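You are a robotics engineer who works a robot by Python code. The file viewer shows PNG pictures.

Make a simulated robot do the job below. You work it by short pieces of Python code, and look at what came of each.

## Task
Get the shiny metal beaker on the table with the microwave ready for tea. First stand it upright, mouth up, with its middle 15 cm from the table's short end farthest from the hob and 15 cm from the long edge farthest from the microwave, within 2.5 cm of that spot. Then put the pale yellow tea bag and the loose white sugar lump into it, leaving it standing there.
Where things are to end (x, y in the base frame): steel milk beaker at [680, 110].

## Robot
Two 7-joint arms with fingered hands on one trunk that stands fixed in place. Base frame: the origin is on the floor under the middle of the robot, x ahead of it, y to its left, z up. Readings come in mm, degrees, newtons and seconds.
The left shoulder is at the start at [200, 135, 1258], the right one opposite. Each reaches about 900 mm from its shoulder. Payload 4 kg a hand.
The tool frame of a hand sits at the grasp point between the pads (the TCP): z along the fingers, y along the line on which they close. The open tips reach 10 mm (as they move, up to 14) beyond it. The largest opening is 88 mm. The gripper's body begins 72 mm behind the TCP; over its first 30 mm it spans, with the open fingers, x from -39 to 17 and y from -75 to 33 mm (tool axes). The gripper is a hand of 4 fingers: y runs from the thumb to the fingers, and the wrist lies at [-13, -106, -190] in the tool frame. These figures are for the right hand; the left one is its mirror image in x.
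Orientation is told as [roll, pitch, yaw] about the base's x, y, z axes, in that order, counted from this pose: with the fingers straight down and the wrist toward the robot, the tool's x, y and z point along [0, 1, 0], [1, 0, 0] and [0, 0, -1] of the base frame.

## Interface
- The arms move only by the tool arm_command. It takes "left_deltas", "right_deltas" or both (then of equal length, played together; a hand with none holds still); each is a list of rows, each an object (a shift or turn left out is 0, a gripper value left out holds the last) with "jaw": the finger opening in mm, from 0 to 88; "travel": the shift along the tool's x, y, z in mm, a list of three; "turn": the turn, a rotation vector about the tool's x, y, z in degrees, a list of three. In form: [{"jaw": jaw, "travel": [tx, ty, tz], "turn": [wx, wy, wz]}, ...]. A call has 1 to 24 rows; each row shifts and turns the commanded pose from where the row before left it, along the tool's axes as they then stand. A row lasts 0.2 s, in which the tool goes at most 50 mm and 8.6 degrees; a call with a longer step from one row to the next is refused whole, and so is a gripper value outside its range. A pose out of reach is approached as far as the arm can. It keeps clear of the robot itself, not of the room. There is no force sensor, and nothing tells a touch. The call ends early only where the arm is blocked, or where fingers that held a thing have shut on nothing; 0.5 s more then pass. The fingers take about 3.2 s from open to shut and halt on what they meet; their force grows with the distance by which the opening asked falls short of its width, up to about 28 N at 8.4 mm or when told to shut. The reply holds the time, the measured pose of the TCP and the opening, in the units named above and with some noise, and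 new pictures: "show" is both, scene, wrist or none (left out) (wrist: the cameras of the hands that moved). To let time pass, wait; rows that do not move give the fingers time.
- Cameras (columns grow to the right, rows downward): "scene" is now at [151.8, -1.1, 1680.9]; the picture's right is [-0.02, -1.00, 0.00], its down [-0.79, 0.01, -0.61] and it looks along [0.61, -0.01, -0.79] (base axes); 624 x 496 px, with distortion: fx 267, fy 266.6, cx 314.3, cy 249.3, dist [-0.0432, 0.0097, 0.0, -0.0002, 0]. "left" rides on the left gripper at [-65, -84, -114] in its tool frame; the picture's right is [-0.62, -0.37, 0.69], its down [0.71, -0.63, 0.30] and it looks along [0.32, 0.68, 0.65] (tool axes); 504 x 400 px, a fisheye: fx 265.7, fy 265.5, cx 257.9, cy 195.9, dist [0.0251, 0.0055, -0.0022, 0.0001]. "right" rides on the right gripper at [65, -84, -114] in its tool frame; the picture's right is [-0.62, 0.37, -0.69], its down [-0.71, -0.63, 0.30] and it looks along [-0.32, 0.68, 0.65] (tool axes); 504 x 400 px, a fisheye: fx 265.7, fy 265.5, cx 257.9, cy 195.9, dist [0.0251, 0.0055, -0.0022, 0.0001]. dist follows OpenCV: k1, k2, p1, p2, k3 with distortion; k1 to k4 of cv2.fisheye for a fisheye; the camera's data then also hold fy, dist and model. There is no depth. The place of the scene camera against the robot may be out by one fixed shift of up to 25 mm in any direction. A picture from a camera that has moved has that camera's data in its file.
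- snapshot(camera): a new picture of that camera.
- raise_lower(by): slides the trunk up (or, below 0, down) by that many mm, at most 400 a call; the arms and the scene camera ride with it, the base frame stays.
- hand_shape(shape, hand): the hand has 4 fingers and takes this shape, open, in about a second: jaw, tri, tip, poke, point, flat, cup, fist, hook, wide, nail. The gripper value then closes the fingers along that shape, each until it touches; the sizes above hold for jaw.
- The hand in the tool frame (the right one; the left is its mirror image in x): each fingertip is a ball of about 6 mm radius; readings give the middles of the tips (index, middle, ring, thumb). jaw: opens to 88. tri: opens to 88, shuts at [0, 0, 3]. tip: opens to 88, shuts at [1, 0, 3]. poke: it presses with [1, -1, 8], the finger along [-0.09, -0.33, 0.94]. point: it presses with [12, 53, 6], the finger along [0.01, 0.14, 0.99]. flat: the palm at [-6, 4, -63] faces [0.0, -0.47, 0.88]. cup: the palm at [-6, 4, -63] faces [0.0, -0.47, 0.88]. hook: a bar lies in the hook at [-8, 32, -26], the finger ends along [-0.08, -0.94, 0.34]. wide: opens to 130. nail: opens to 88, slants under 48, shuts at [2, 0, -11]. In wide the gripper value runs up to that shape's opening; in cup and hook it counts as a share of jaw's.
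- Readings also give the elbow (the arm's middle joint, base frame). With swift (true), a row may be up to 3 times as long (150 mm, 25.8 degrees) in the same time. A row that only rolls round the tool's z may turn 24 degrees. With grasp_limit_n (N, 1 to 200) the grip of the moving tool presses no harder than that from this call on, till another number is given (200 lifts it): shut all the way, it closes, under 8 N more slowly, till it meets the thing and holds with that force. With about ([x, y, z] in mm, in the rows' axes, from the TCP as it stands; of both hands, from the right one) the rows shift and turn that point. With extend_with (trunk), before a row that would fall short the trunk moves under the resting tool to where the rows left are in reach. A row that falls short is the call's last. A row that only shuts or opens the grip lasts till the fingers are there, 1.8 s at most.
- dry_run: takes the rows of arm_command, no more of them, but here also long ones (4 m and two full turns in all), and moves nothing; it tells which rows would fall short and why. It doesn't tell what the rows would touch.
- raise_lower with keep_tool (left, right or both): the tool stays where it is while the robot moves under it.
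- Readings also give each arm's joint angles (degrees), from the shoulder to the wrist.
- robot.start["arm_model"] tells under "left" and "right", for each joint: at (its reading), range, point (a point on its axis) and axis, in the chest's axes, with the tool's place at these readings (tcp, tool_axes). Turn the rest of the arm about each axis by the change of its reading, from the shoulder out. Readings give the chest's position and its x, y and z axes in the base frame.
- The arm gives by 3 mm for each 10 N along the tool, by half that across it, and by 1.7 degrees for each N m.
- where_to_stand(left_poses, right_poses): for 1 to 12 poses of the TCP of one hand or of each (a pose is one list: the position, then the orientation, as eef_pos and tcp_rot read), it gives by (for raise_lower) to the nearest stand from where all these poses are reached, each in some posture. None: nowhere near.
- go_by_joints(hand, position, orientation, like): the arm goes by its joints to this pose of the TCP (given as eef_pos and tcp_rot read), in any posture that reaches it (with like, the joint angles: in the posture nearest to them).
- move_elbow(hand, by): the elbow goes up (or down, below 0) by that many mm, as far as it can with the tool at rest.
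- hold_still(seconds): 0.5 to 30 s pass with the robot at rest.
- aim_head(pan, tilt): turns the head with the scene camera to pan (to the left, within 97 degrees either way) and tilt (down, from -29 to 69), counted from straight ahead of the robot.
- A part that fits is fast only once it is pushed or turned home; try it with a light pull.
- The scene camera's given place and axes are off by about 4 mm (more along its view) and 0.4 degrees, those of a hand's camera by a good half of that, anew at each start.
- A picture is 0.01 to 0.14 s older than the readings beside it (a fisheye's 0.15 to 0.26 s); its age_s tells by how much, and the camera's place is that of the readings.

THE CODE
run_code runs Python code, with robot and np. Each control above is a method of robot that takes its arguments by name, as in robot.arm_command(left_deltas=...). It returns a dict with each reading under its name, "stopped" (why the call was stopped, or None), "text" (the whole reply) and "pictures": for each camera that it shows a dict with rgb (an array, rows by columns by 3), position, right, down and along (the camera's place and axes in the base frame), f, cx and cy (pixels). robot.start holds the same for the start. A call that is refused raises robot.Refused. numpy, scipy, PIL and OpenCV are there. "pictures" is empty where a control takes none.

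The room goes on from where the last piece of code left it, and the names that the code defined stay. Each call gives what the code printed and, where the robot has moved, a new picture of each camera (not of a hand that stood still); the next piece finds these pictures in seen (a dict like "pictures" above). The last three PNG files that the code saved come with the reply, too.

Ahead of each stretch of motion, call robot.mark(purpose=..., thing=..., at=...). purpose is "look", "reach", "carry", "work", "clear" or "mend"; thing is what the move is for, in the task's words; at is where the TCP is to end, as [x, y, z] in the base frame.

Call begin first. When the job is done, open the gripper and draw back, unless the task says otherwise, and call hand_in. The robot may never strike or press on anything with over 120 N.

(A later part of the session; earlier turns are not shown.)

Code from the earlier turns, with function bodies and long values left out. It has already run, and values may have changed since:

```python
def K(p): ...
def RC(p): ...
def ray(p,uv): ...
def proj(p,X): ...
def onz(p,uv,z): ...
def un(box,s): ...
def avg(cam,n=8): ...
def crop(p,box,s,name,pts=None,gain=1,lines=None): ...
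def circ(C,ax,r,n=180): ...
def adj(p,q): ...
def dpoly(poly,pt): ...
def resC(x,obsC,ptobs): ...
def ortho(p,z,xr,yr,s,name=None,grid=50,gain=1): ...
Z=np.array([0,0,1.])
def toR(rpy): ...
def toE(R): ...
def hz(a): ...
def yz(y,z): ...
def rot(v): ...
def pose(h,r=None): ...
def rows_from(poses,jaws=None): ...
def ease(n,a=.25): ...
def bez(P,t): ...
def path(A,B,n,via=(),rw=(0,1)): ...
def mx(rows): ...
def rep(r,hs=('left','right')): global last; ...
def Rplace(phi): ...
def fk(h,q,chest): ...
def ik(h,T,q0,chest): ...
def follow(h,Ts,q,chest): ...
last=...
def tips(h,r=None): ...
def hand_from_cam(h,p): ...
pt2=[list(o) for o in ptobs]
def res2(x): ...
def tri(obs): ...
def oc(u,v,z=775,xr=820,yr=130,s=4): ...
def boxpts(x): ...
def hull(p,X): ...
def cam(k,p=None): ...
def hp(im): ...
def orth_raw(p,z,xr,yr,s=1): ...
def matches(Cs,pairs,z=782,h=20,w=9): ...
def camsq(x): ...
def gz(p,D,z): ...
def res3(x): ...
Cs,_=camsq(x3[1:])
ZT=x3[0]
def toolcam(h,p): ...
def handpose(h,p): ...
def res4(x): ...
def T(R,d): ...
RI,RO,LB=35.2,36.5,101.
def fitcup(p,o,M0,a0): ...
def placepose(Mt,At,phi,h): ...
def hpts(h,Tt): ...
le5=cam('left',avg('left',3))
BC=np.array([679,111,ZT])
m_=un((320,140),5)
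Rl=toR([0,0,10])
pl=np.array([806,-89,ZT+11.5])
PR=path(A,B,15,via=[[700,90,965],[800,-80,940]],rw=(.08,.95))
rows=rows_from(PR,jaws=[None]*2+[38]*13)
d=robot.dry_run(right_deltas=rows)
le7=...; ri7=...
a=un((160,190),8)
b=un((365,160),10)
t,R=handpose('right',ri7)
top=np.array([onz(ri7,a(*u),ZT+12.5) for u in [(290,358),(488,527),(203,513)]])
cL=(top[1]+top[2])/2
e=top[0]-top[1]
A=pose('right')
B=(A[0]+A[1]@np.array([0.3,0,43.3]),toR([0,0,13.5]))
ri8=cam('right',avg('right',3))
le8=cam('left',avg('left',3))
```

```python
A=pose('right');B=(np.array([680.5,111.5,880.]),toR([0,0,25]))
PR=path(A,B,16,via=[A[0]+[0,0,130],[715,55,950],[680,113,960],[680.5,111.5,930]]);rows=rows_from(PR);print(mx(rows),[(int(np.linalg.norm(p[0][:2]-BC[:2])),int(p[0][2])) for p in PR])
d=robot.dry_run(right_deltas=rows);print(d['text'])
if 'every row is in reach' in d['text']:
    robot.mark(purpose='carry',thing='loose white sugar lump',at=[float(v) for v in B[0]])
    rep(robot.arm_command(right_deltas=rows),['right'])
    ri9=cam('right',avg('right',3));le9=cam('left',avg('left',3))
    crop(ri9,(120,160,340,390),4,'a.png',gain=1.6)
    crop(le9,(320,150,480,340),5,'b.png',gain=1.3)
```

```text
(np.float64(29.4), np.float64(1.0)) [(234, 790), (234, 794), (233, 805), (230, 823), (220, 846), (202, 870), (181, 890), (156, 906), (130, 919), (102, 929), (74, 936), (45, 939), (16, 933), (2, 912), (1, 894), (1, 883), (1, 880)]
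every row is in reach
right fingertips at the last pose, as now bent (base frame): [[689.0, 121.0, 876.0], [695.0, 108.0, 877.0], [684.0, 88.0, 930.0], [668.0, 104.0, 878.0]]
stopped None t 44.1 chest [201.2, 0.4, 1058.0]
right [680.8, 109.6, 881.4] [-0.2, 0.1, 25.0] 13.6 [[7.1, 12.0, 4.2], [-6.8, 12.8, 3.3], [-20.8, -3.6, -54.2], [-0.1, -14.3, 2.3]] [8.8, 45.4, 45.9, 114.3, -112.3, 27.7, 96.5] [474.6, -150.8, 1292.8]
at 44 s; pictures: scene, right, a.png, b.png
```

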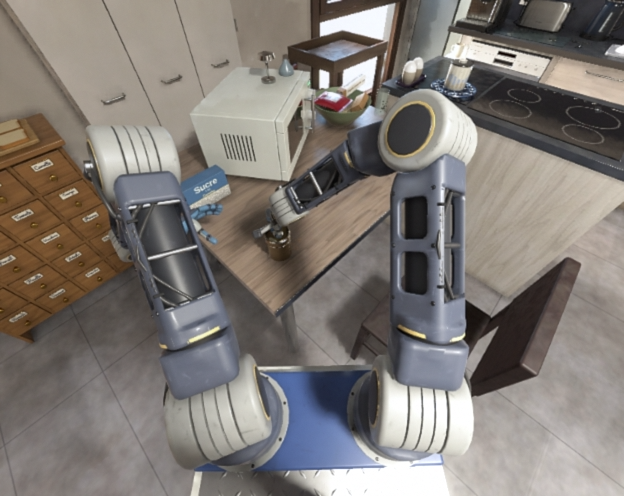

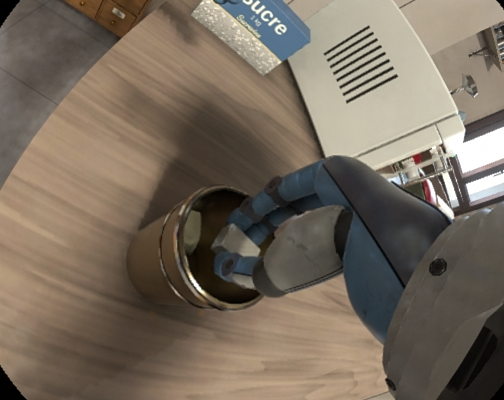

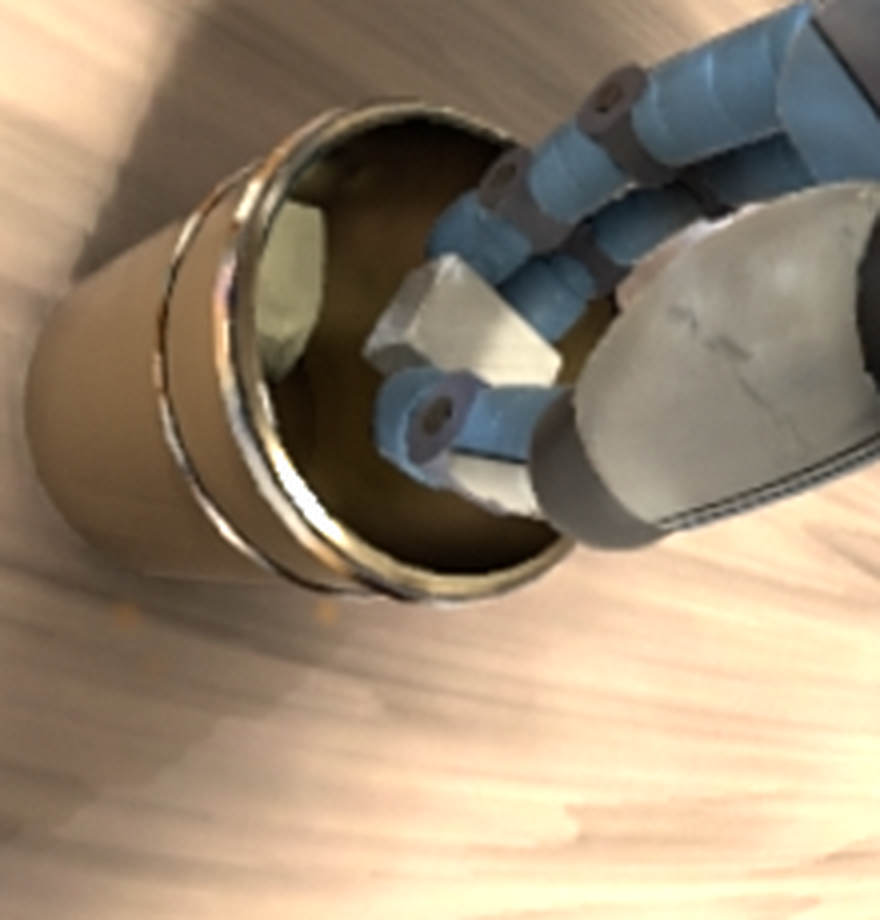

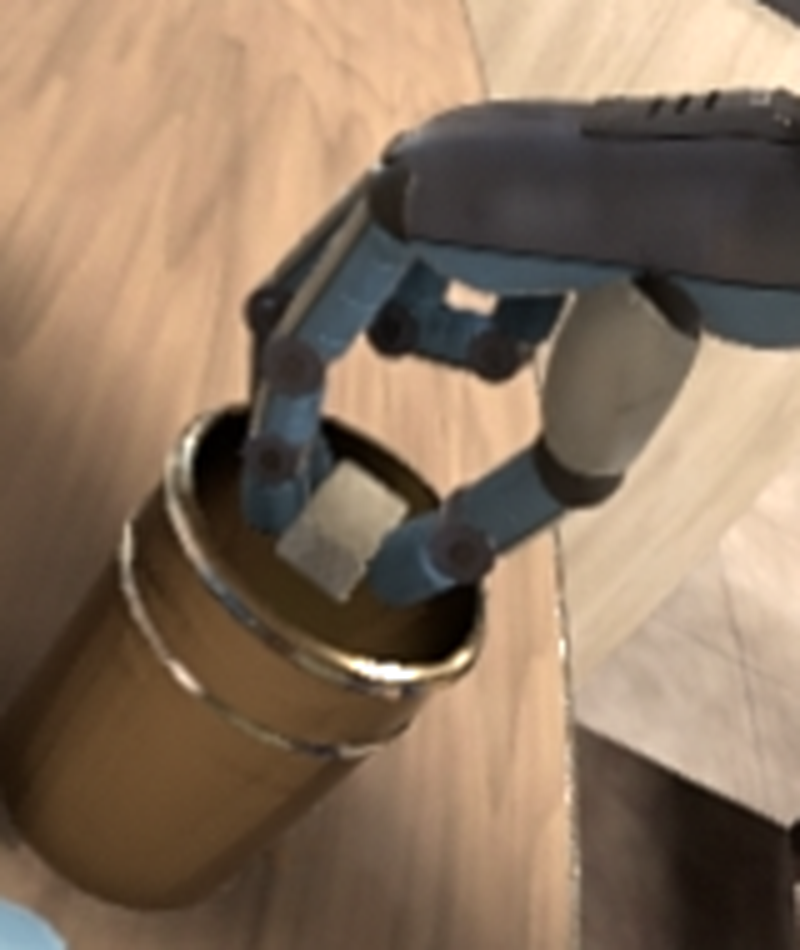

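```python
A=pose('right');B=(np.array([752,62,1020.]),A[1])
robot.mark(purpose='clear',thing='loose white sugar lump',at=[float(v) for v in B[0]])
rep(robot.arm_command(right_deltas=[dict(jaw=30),dict()]+rows_from(path(A,B,8,via=[A[0]+90*Z]))))
riA=cam('right',avg('right',3));leA=cam('left',avg('left',3));scA=cam('scene',avg('scene',3))
u,v=proj(riA,BC+70*Z)[0].astype(int);bx=(max(0,u-65),v-65,u+65,v+65)
crop(riA,bx,7,'a.png',gain=1.7,lines=[circ(np.array([680,110,ZT+LB]),Z,RI)])
im=ortho(scA,ZT,(430,1100),(-200,560),1.3,'b.png')
```

```text
stopped None t 47.1 chest [201.2, 0.3, 1057.8]
left [666.8, 263.9, 933.7] [-62.8, -0.6, 4.5] 113.7 [[-4.7, 61.6, -6.1], [8.5, 62.9, -4.5], [22.9, 63.3, -8.1], [0.1, -63.0, -5.9]] [19.6, 49.5, -27.2, 109.2, 95.6, 86.5, -80.7] [472.2, 250.6, 1268.0]
right [750.1, 61.9, 1018.1] [-0.2, 0.1, 25.0] 30.2 [[7.4, 20.9, 3.1], [-6.6, 20.9, 2.4], [-20.8, -5.5, -46.7], [-0.1, -22.7, 2.1]] [23.0, 40.1, 59.3, 98.0, -63.9, 32.4, 40.8] [438.6, -202.1, 1321.9]
at 47 s; pictures: scene, right, a.png, b.png
```

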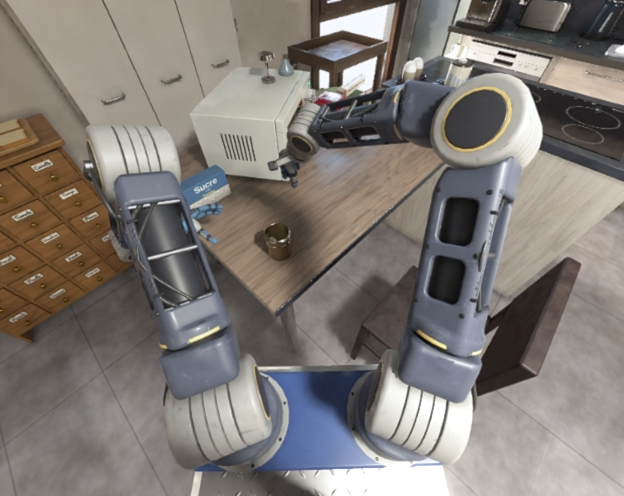

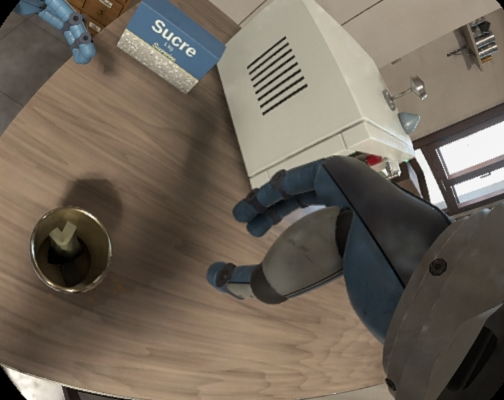

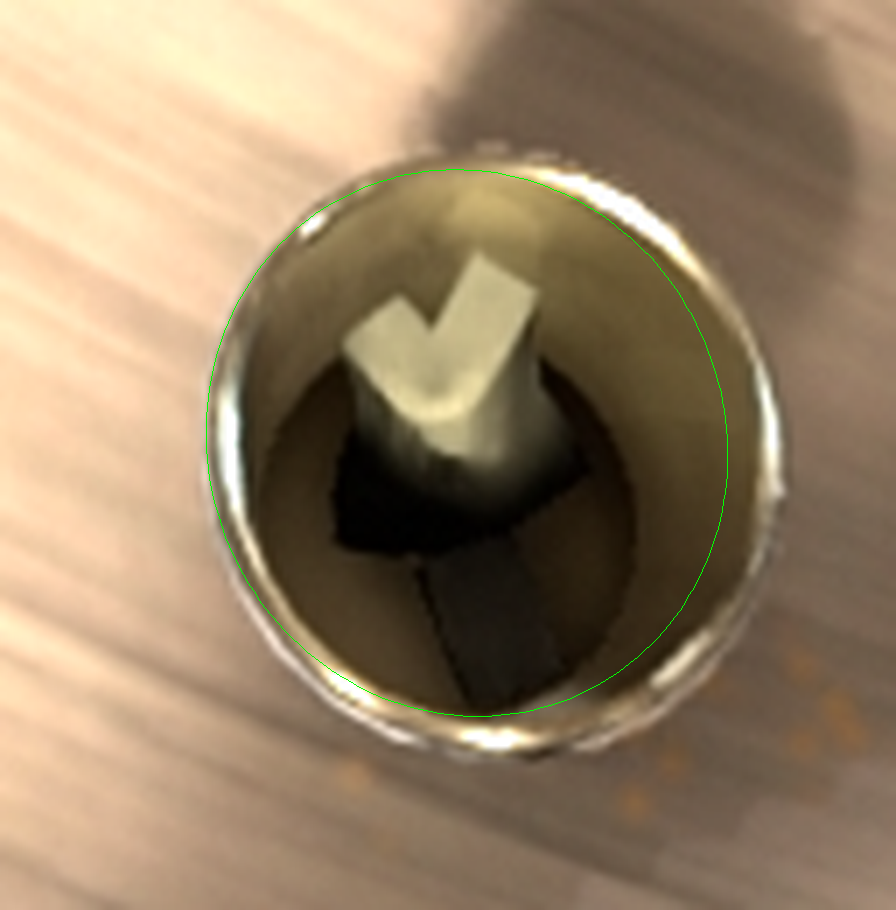

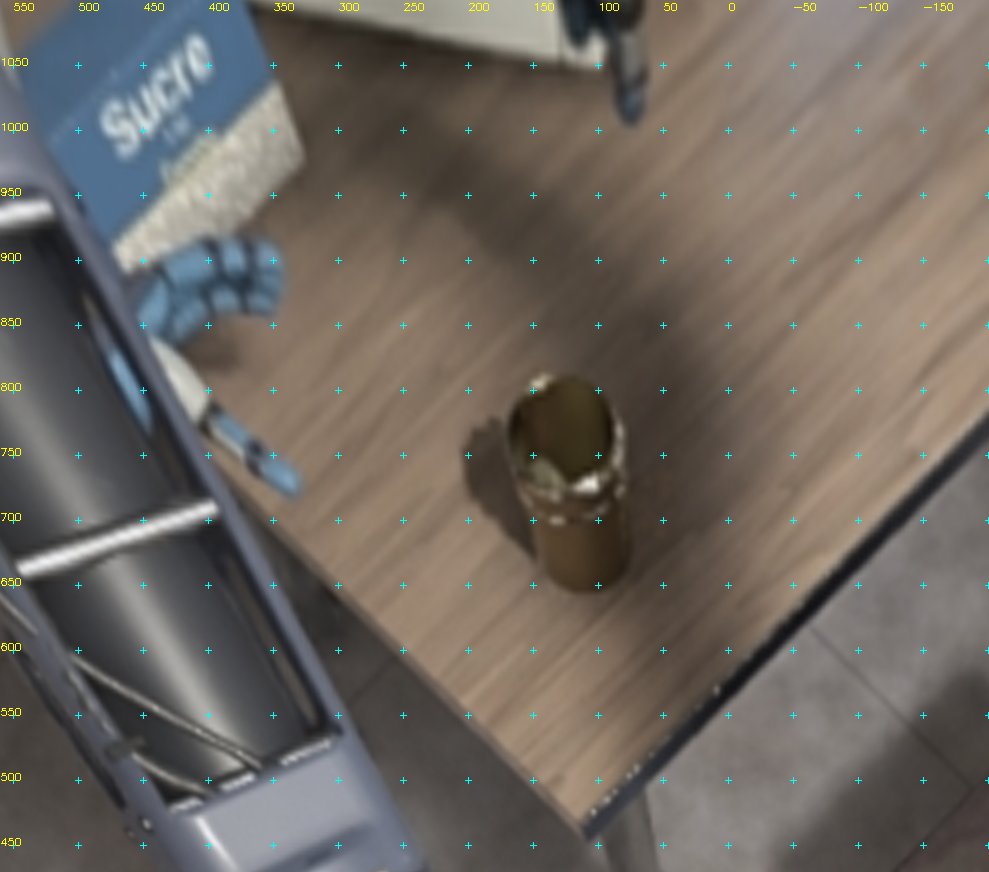

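```python
q=cam('right',avg('right',8));q['rgb']=255*(q['rgb']/255)**.45
crop(q,bx,7,'a.png',gain=1.4)
a=un(bx[:2],7);X=np.array([onz(riA,a(*u),ZT+LB) for u in [(243,440),(756,450),(495,182),(500,720)]]);print(X.mean(0))
print(np.array([onz(riA,a(*u),ZT+14) for u in [(423,567),(512,535),(562,675),(470,705)]]))
```

```text
[682.8  107.78 879.43]
[[674.67 101.62 792.43]
 [691.6  100.83 792.43]
 [689.79  75.82 792.43]
 [672.6   77.6  792.43]]
at 47 s; pictures: a.png
```

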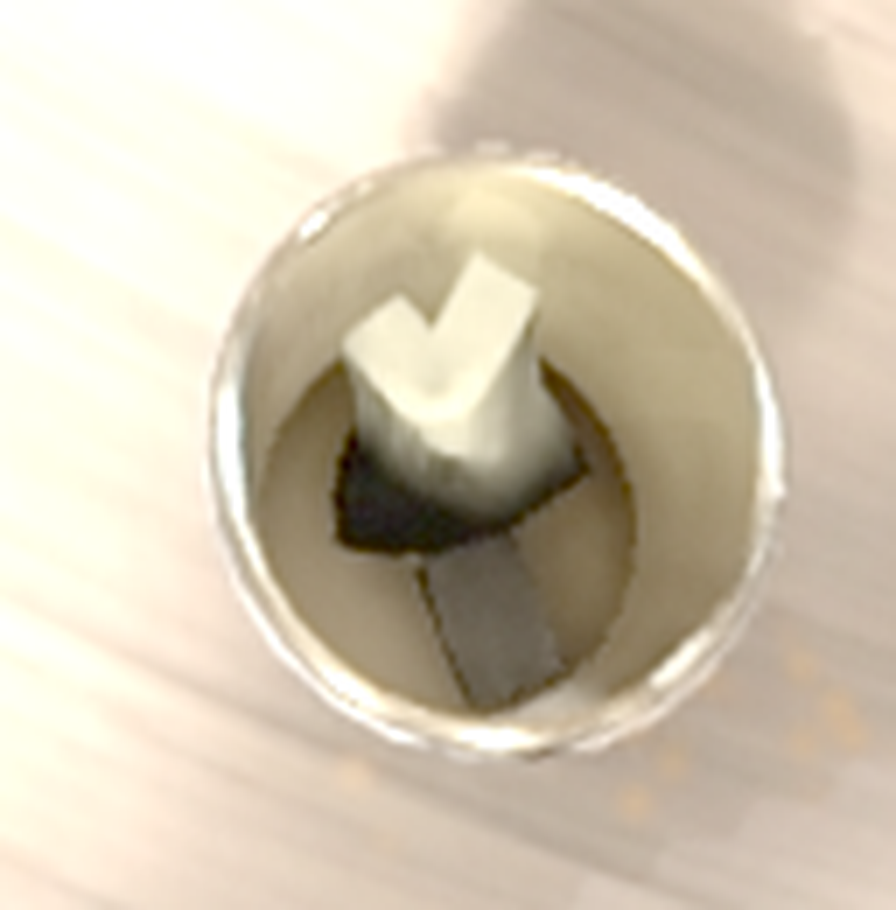

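Request:
hand_in()

```text
Handed in.
```

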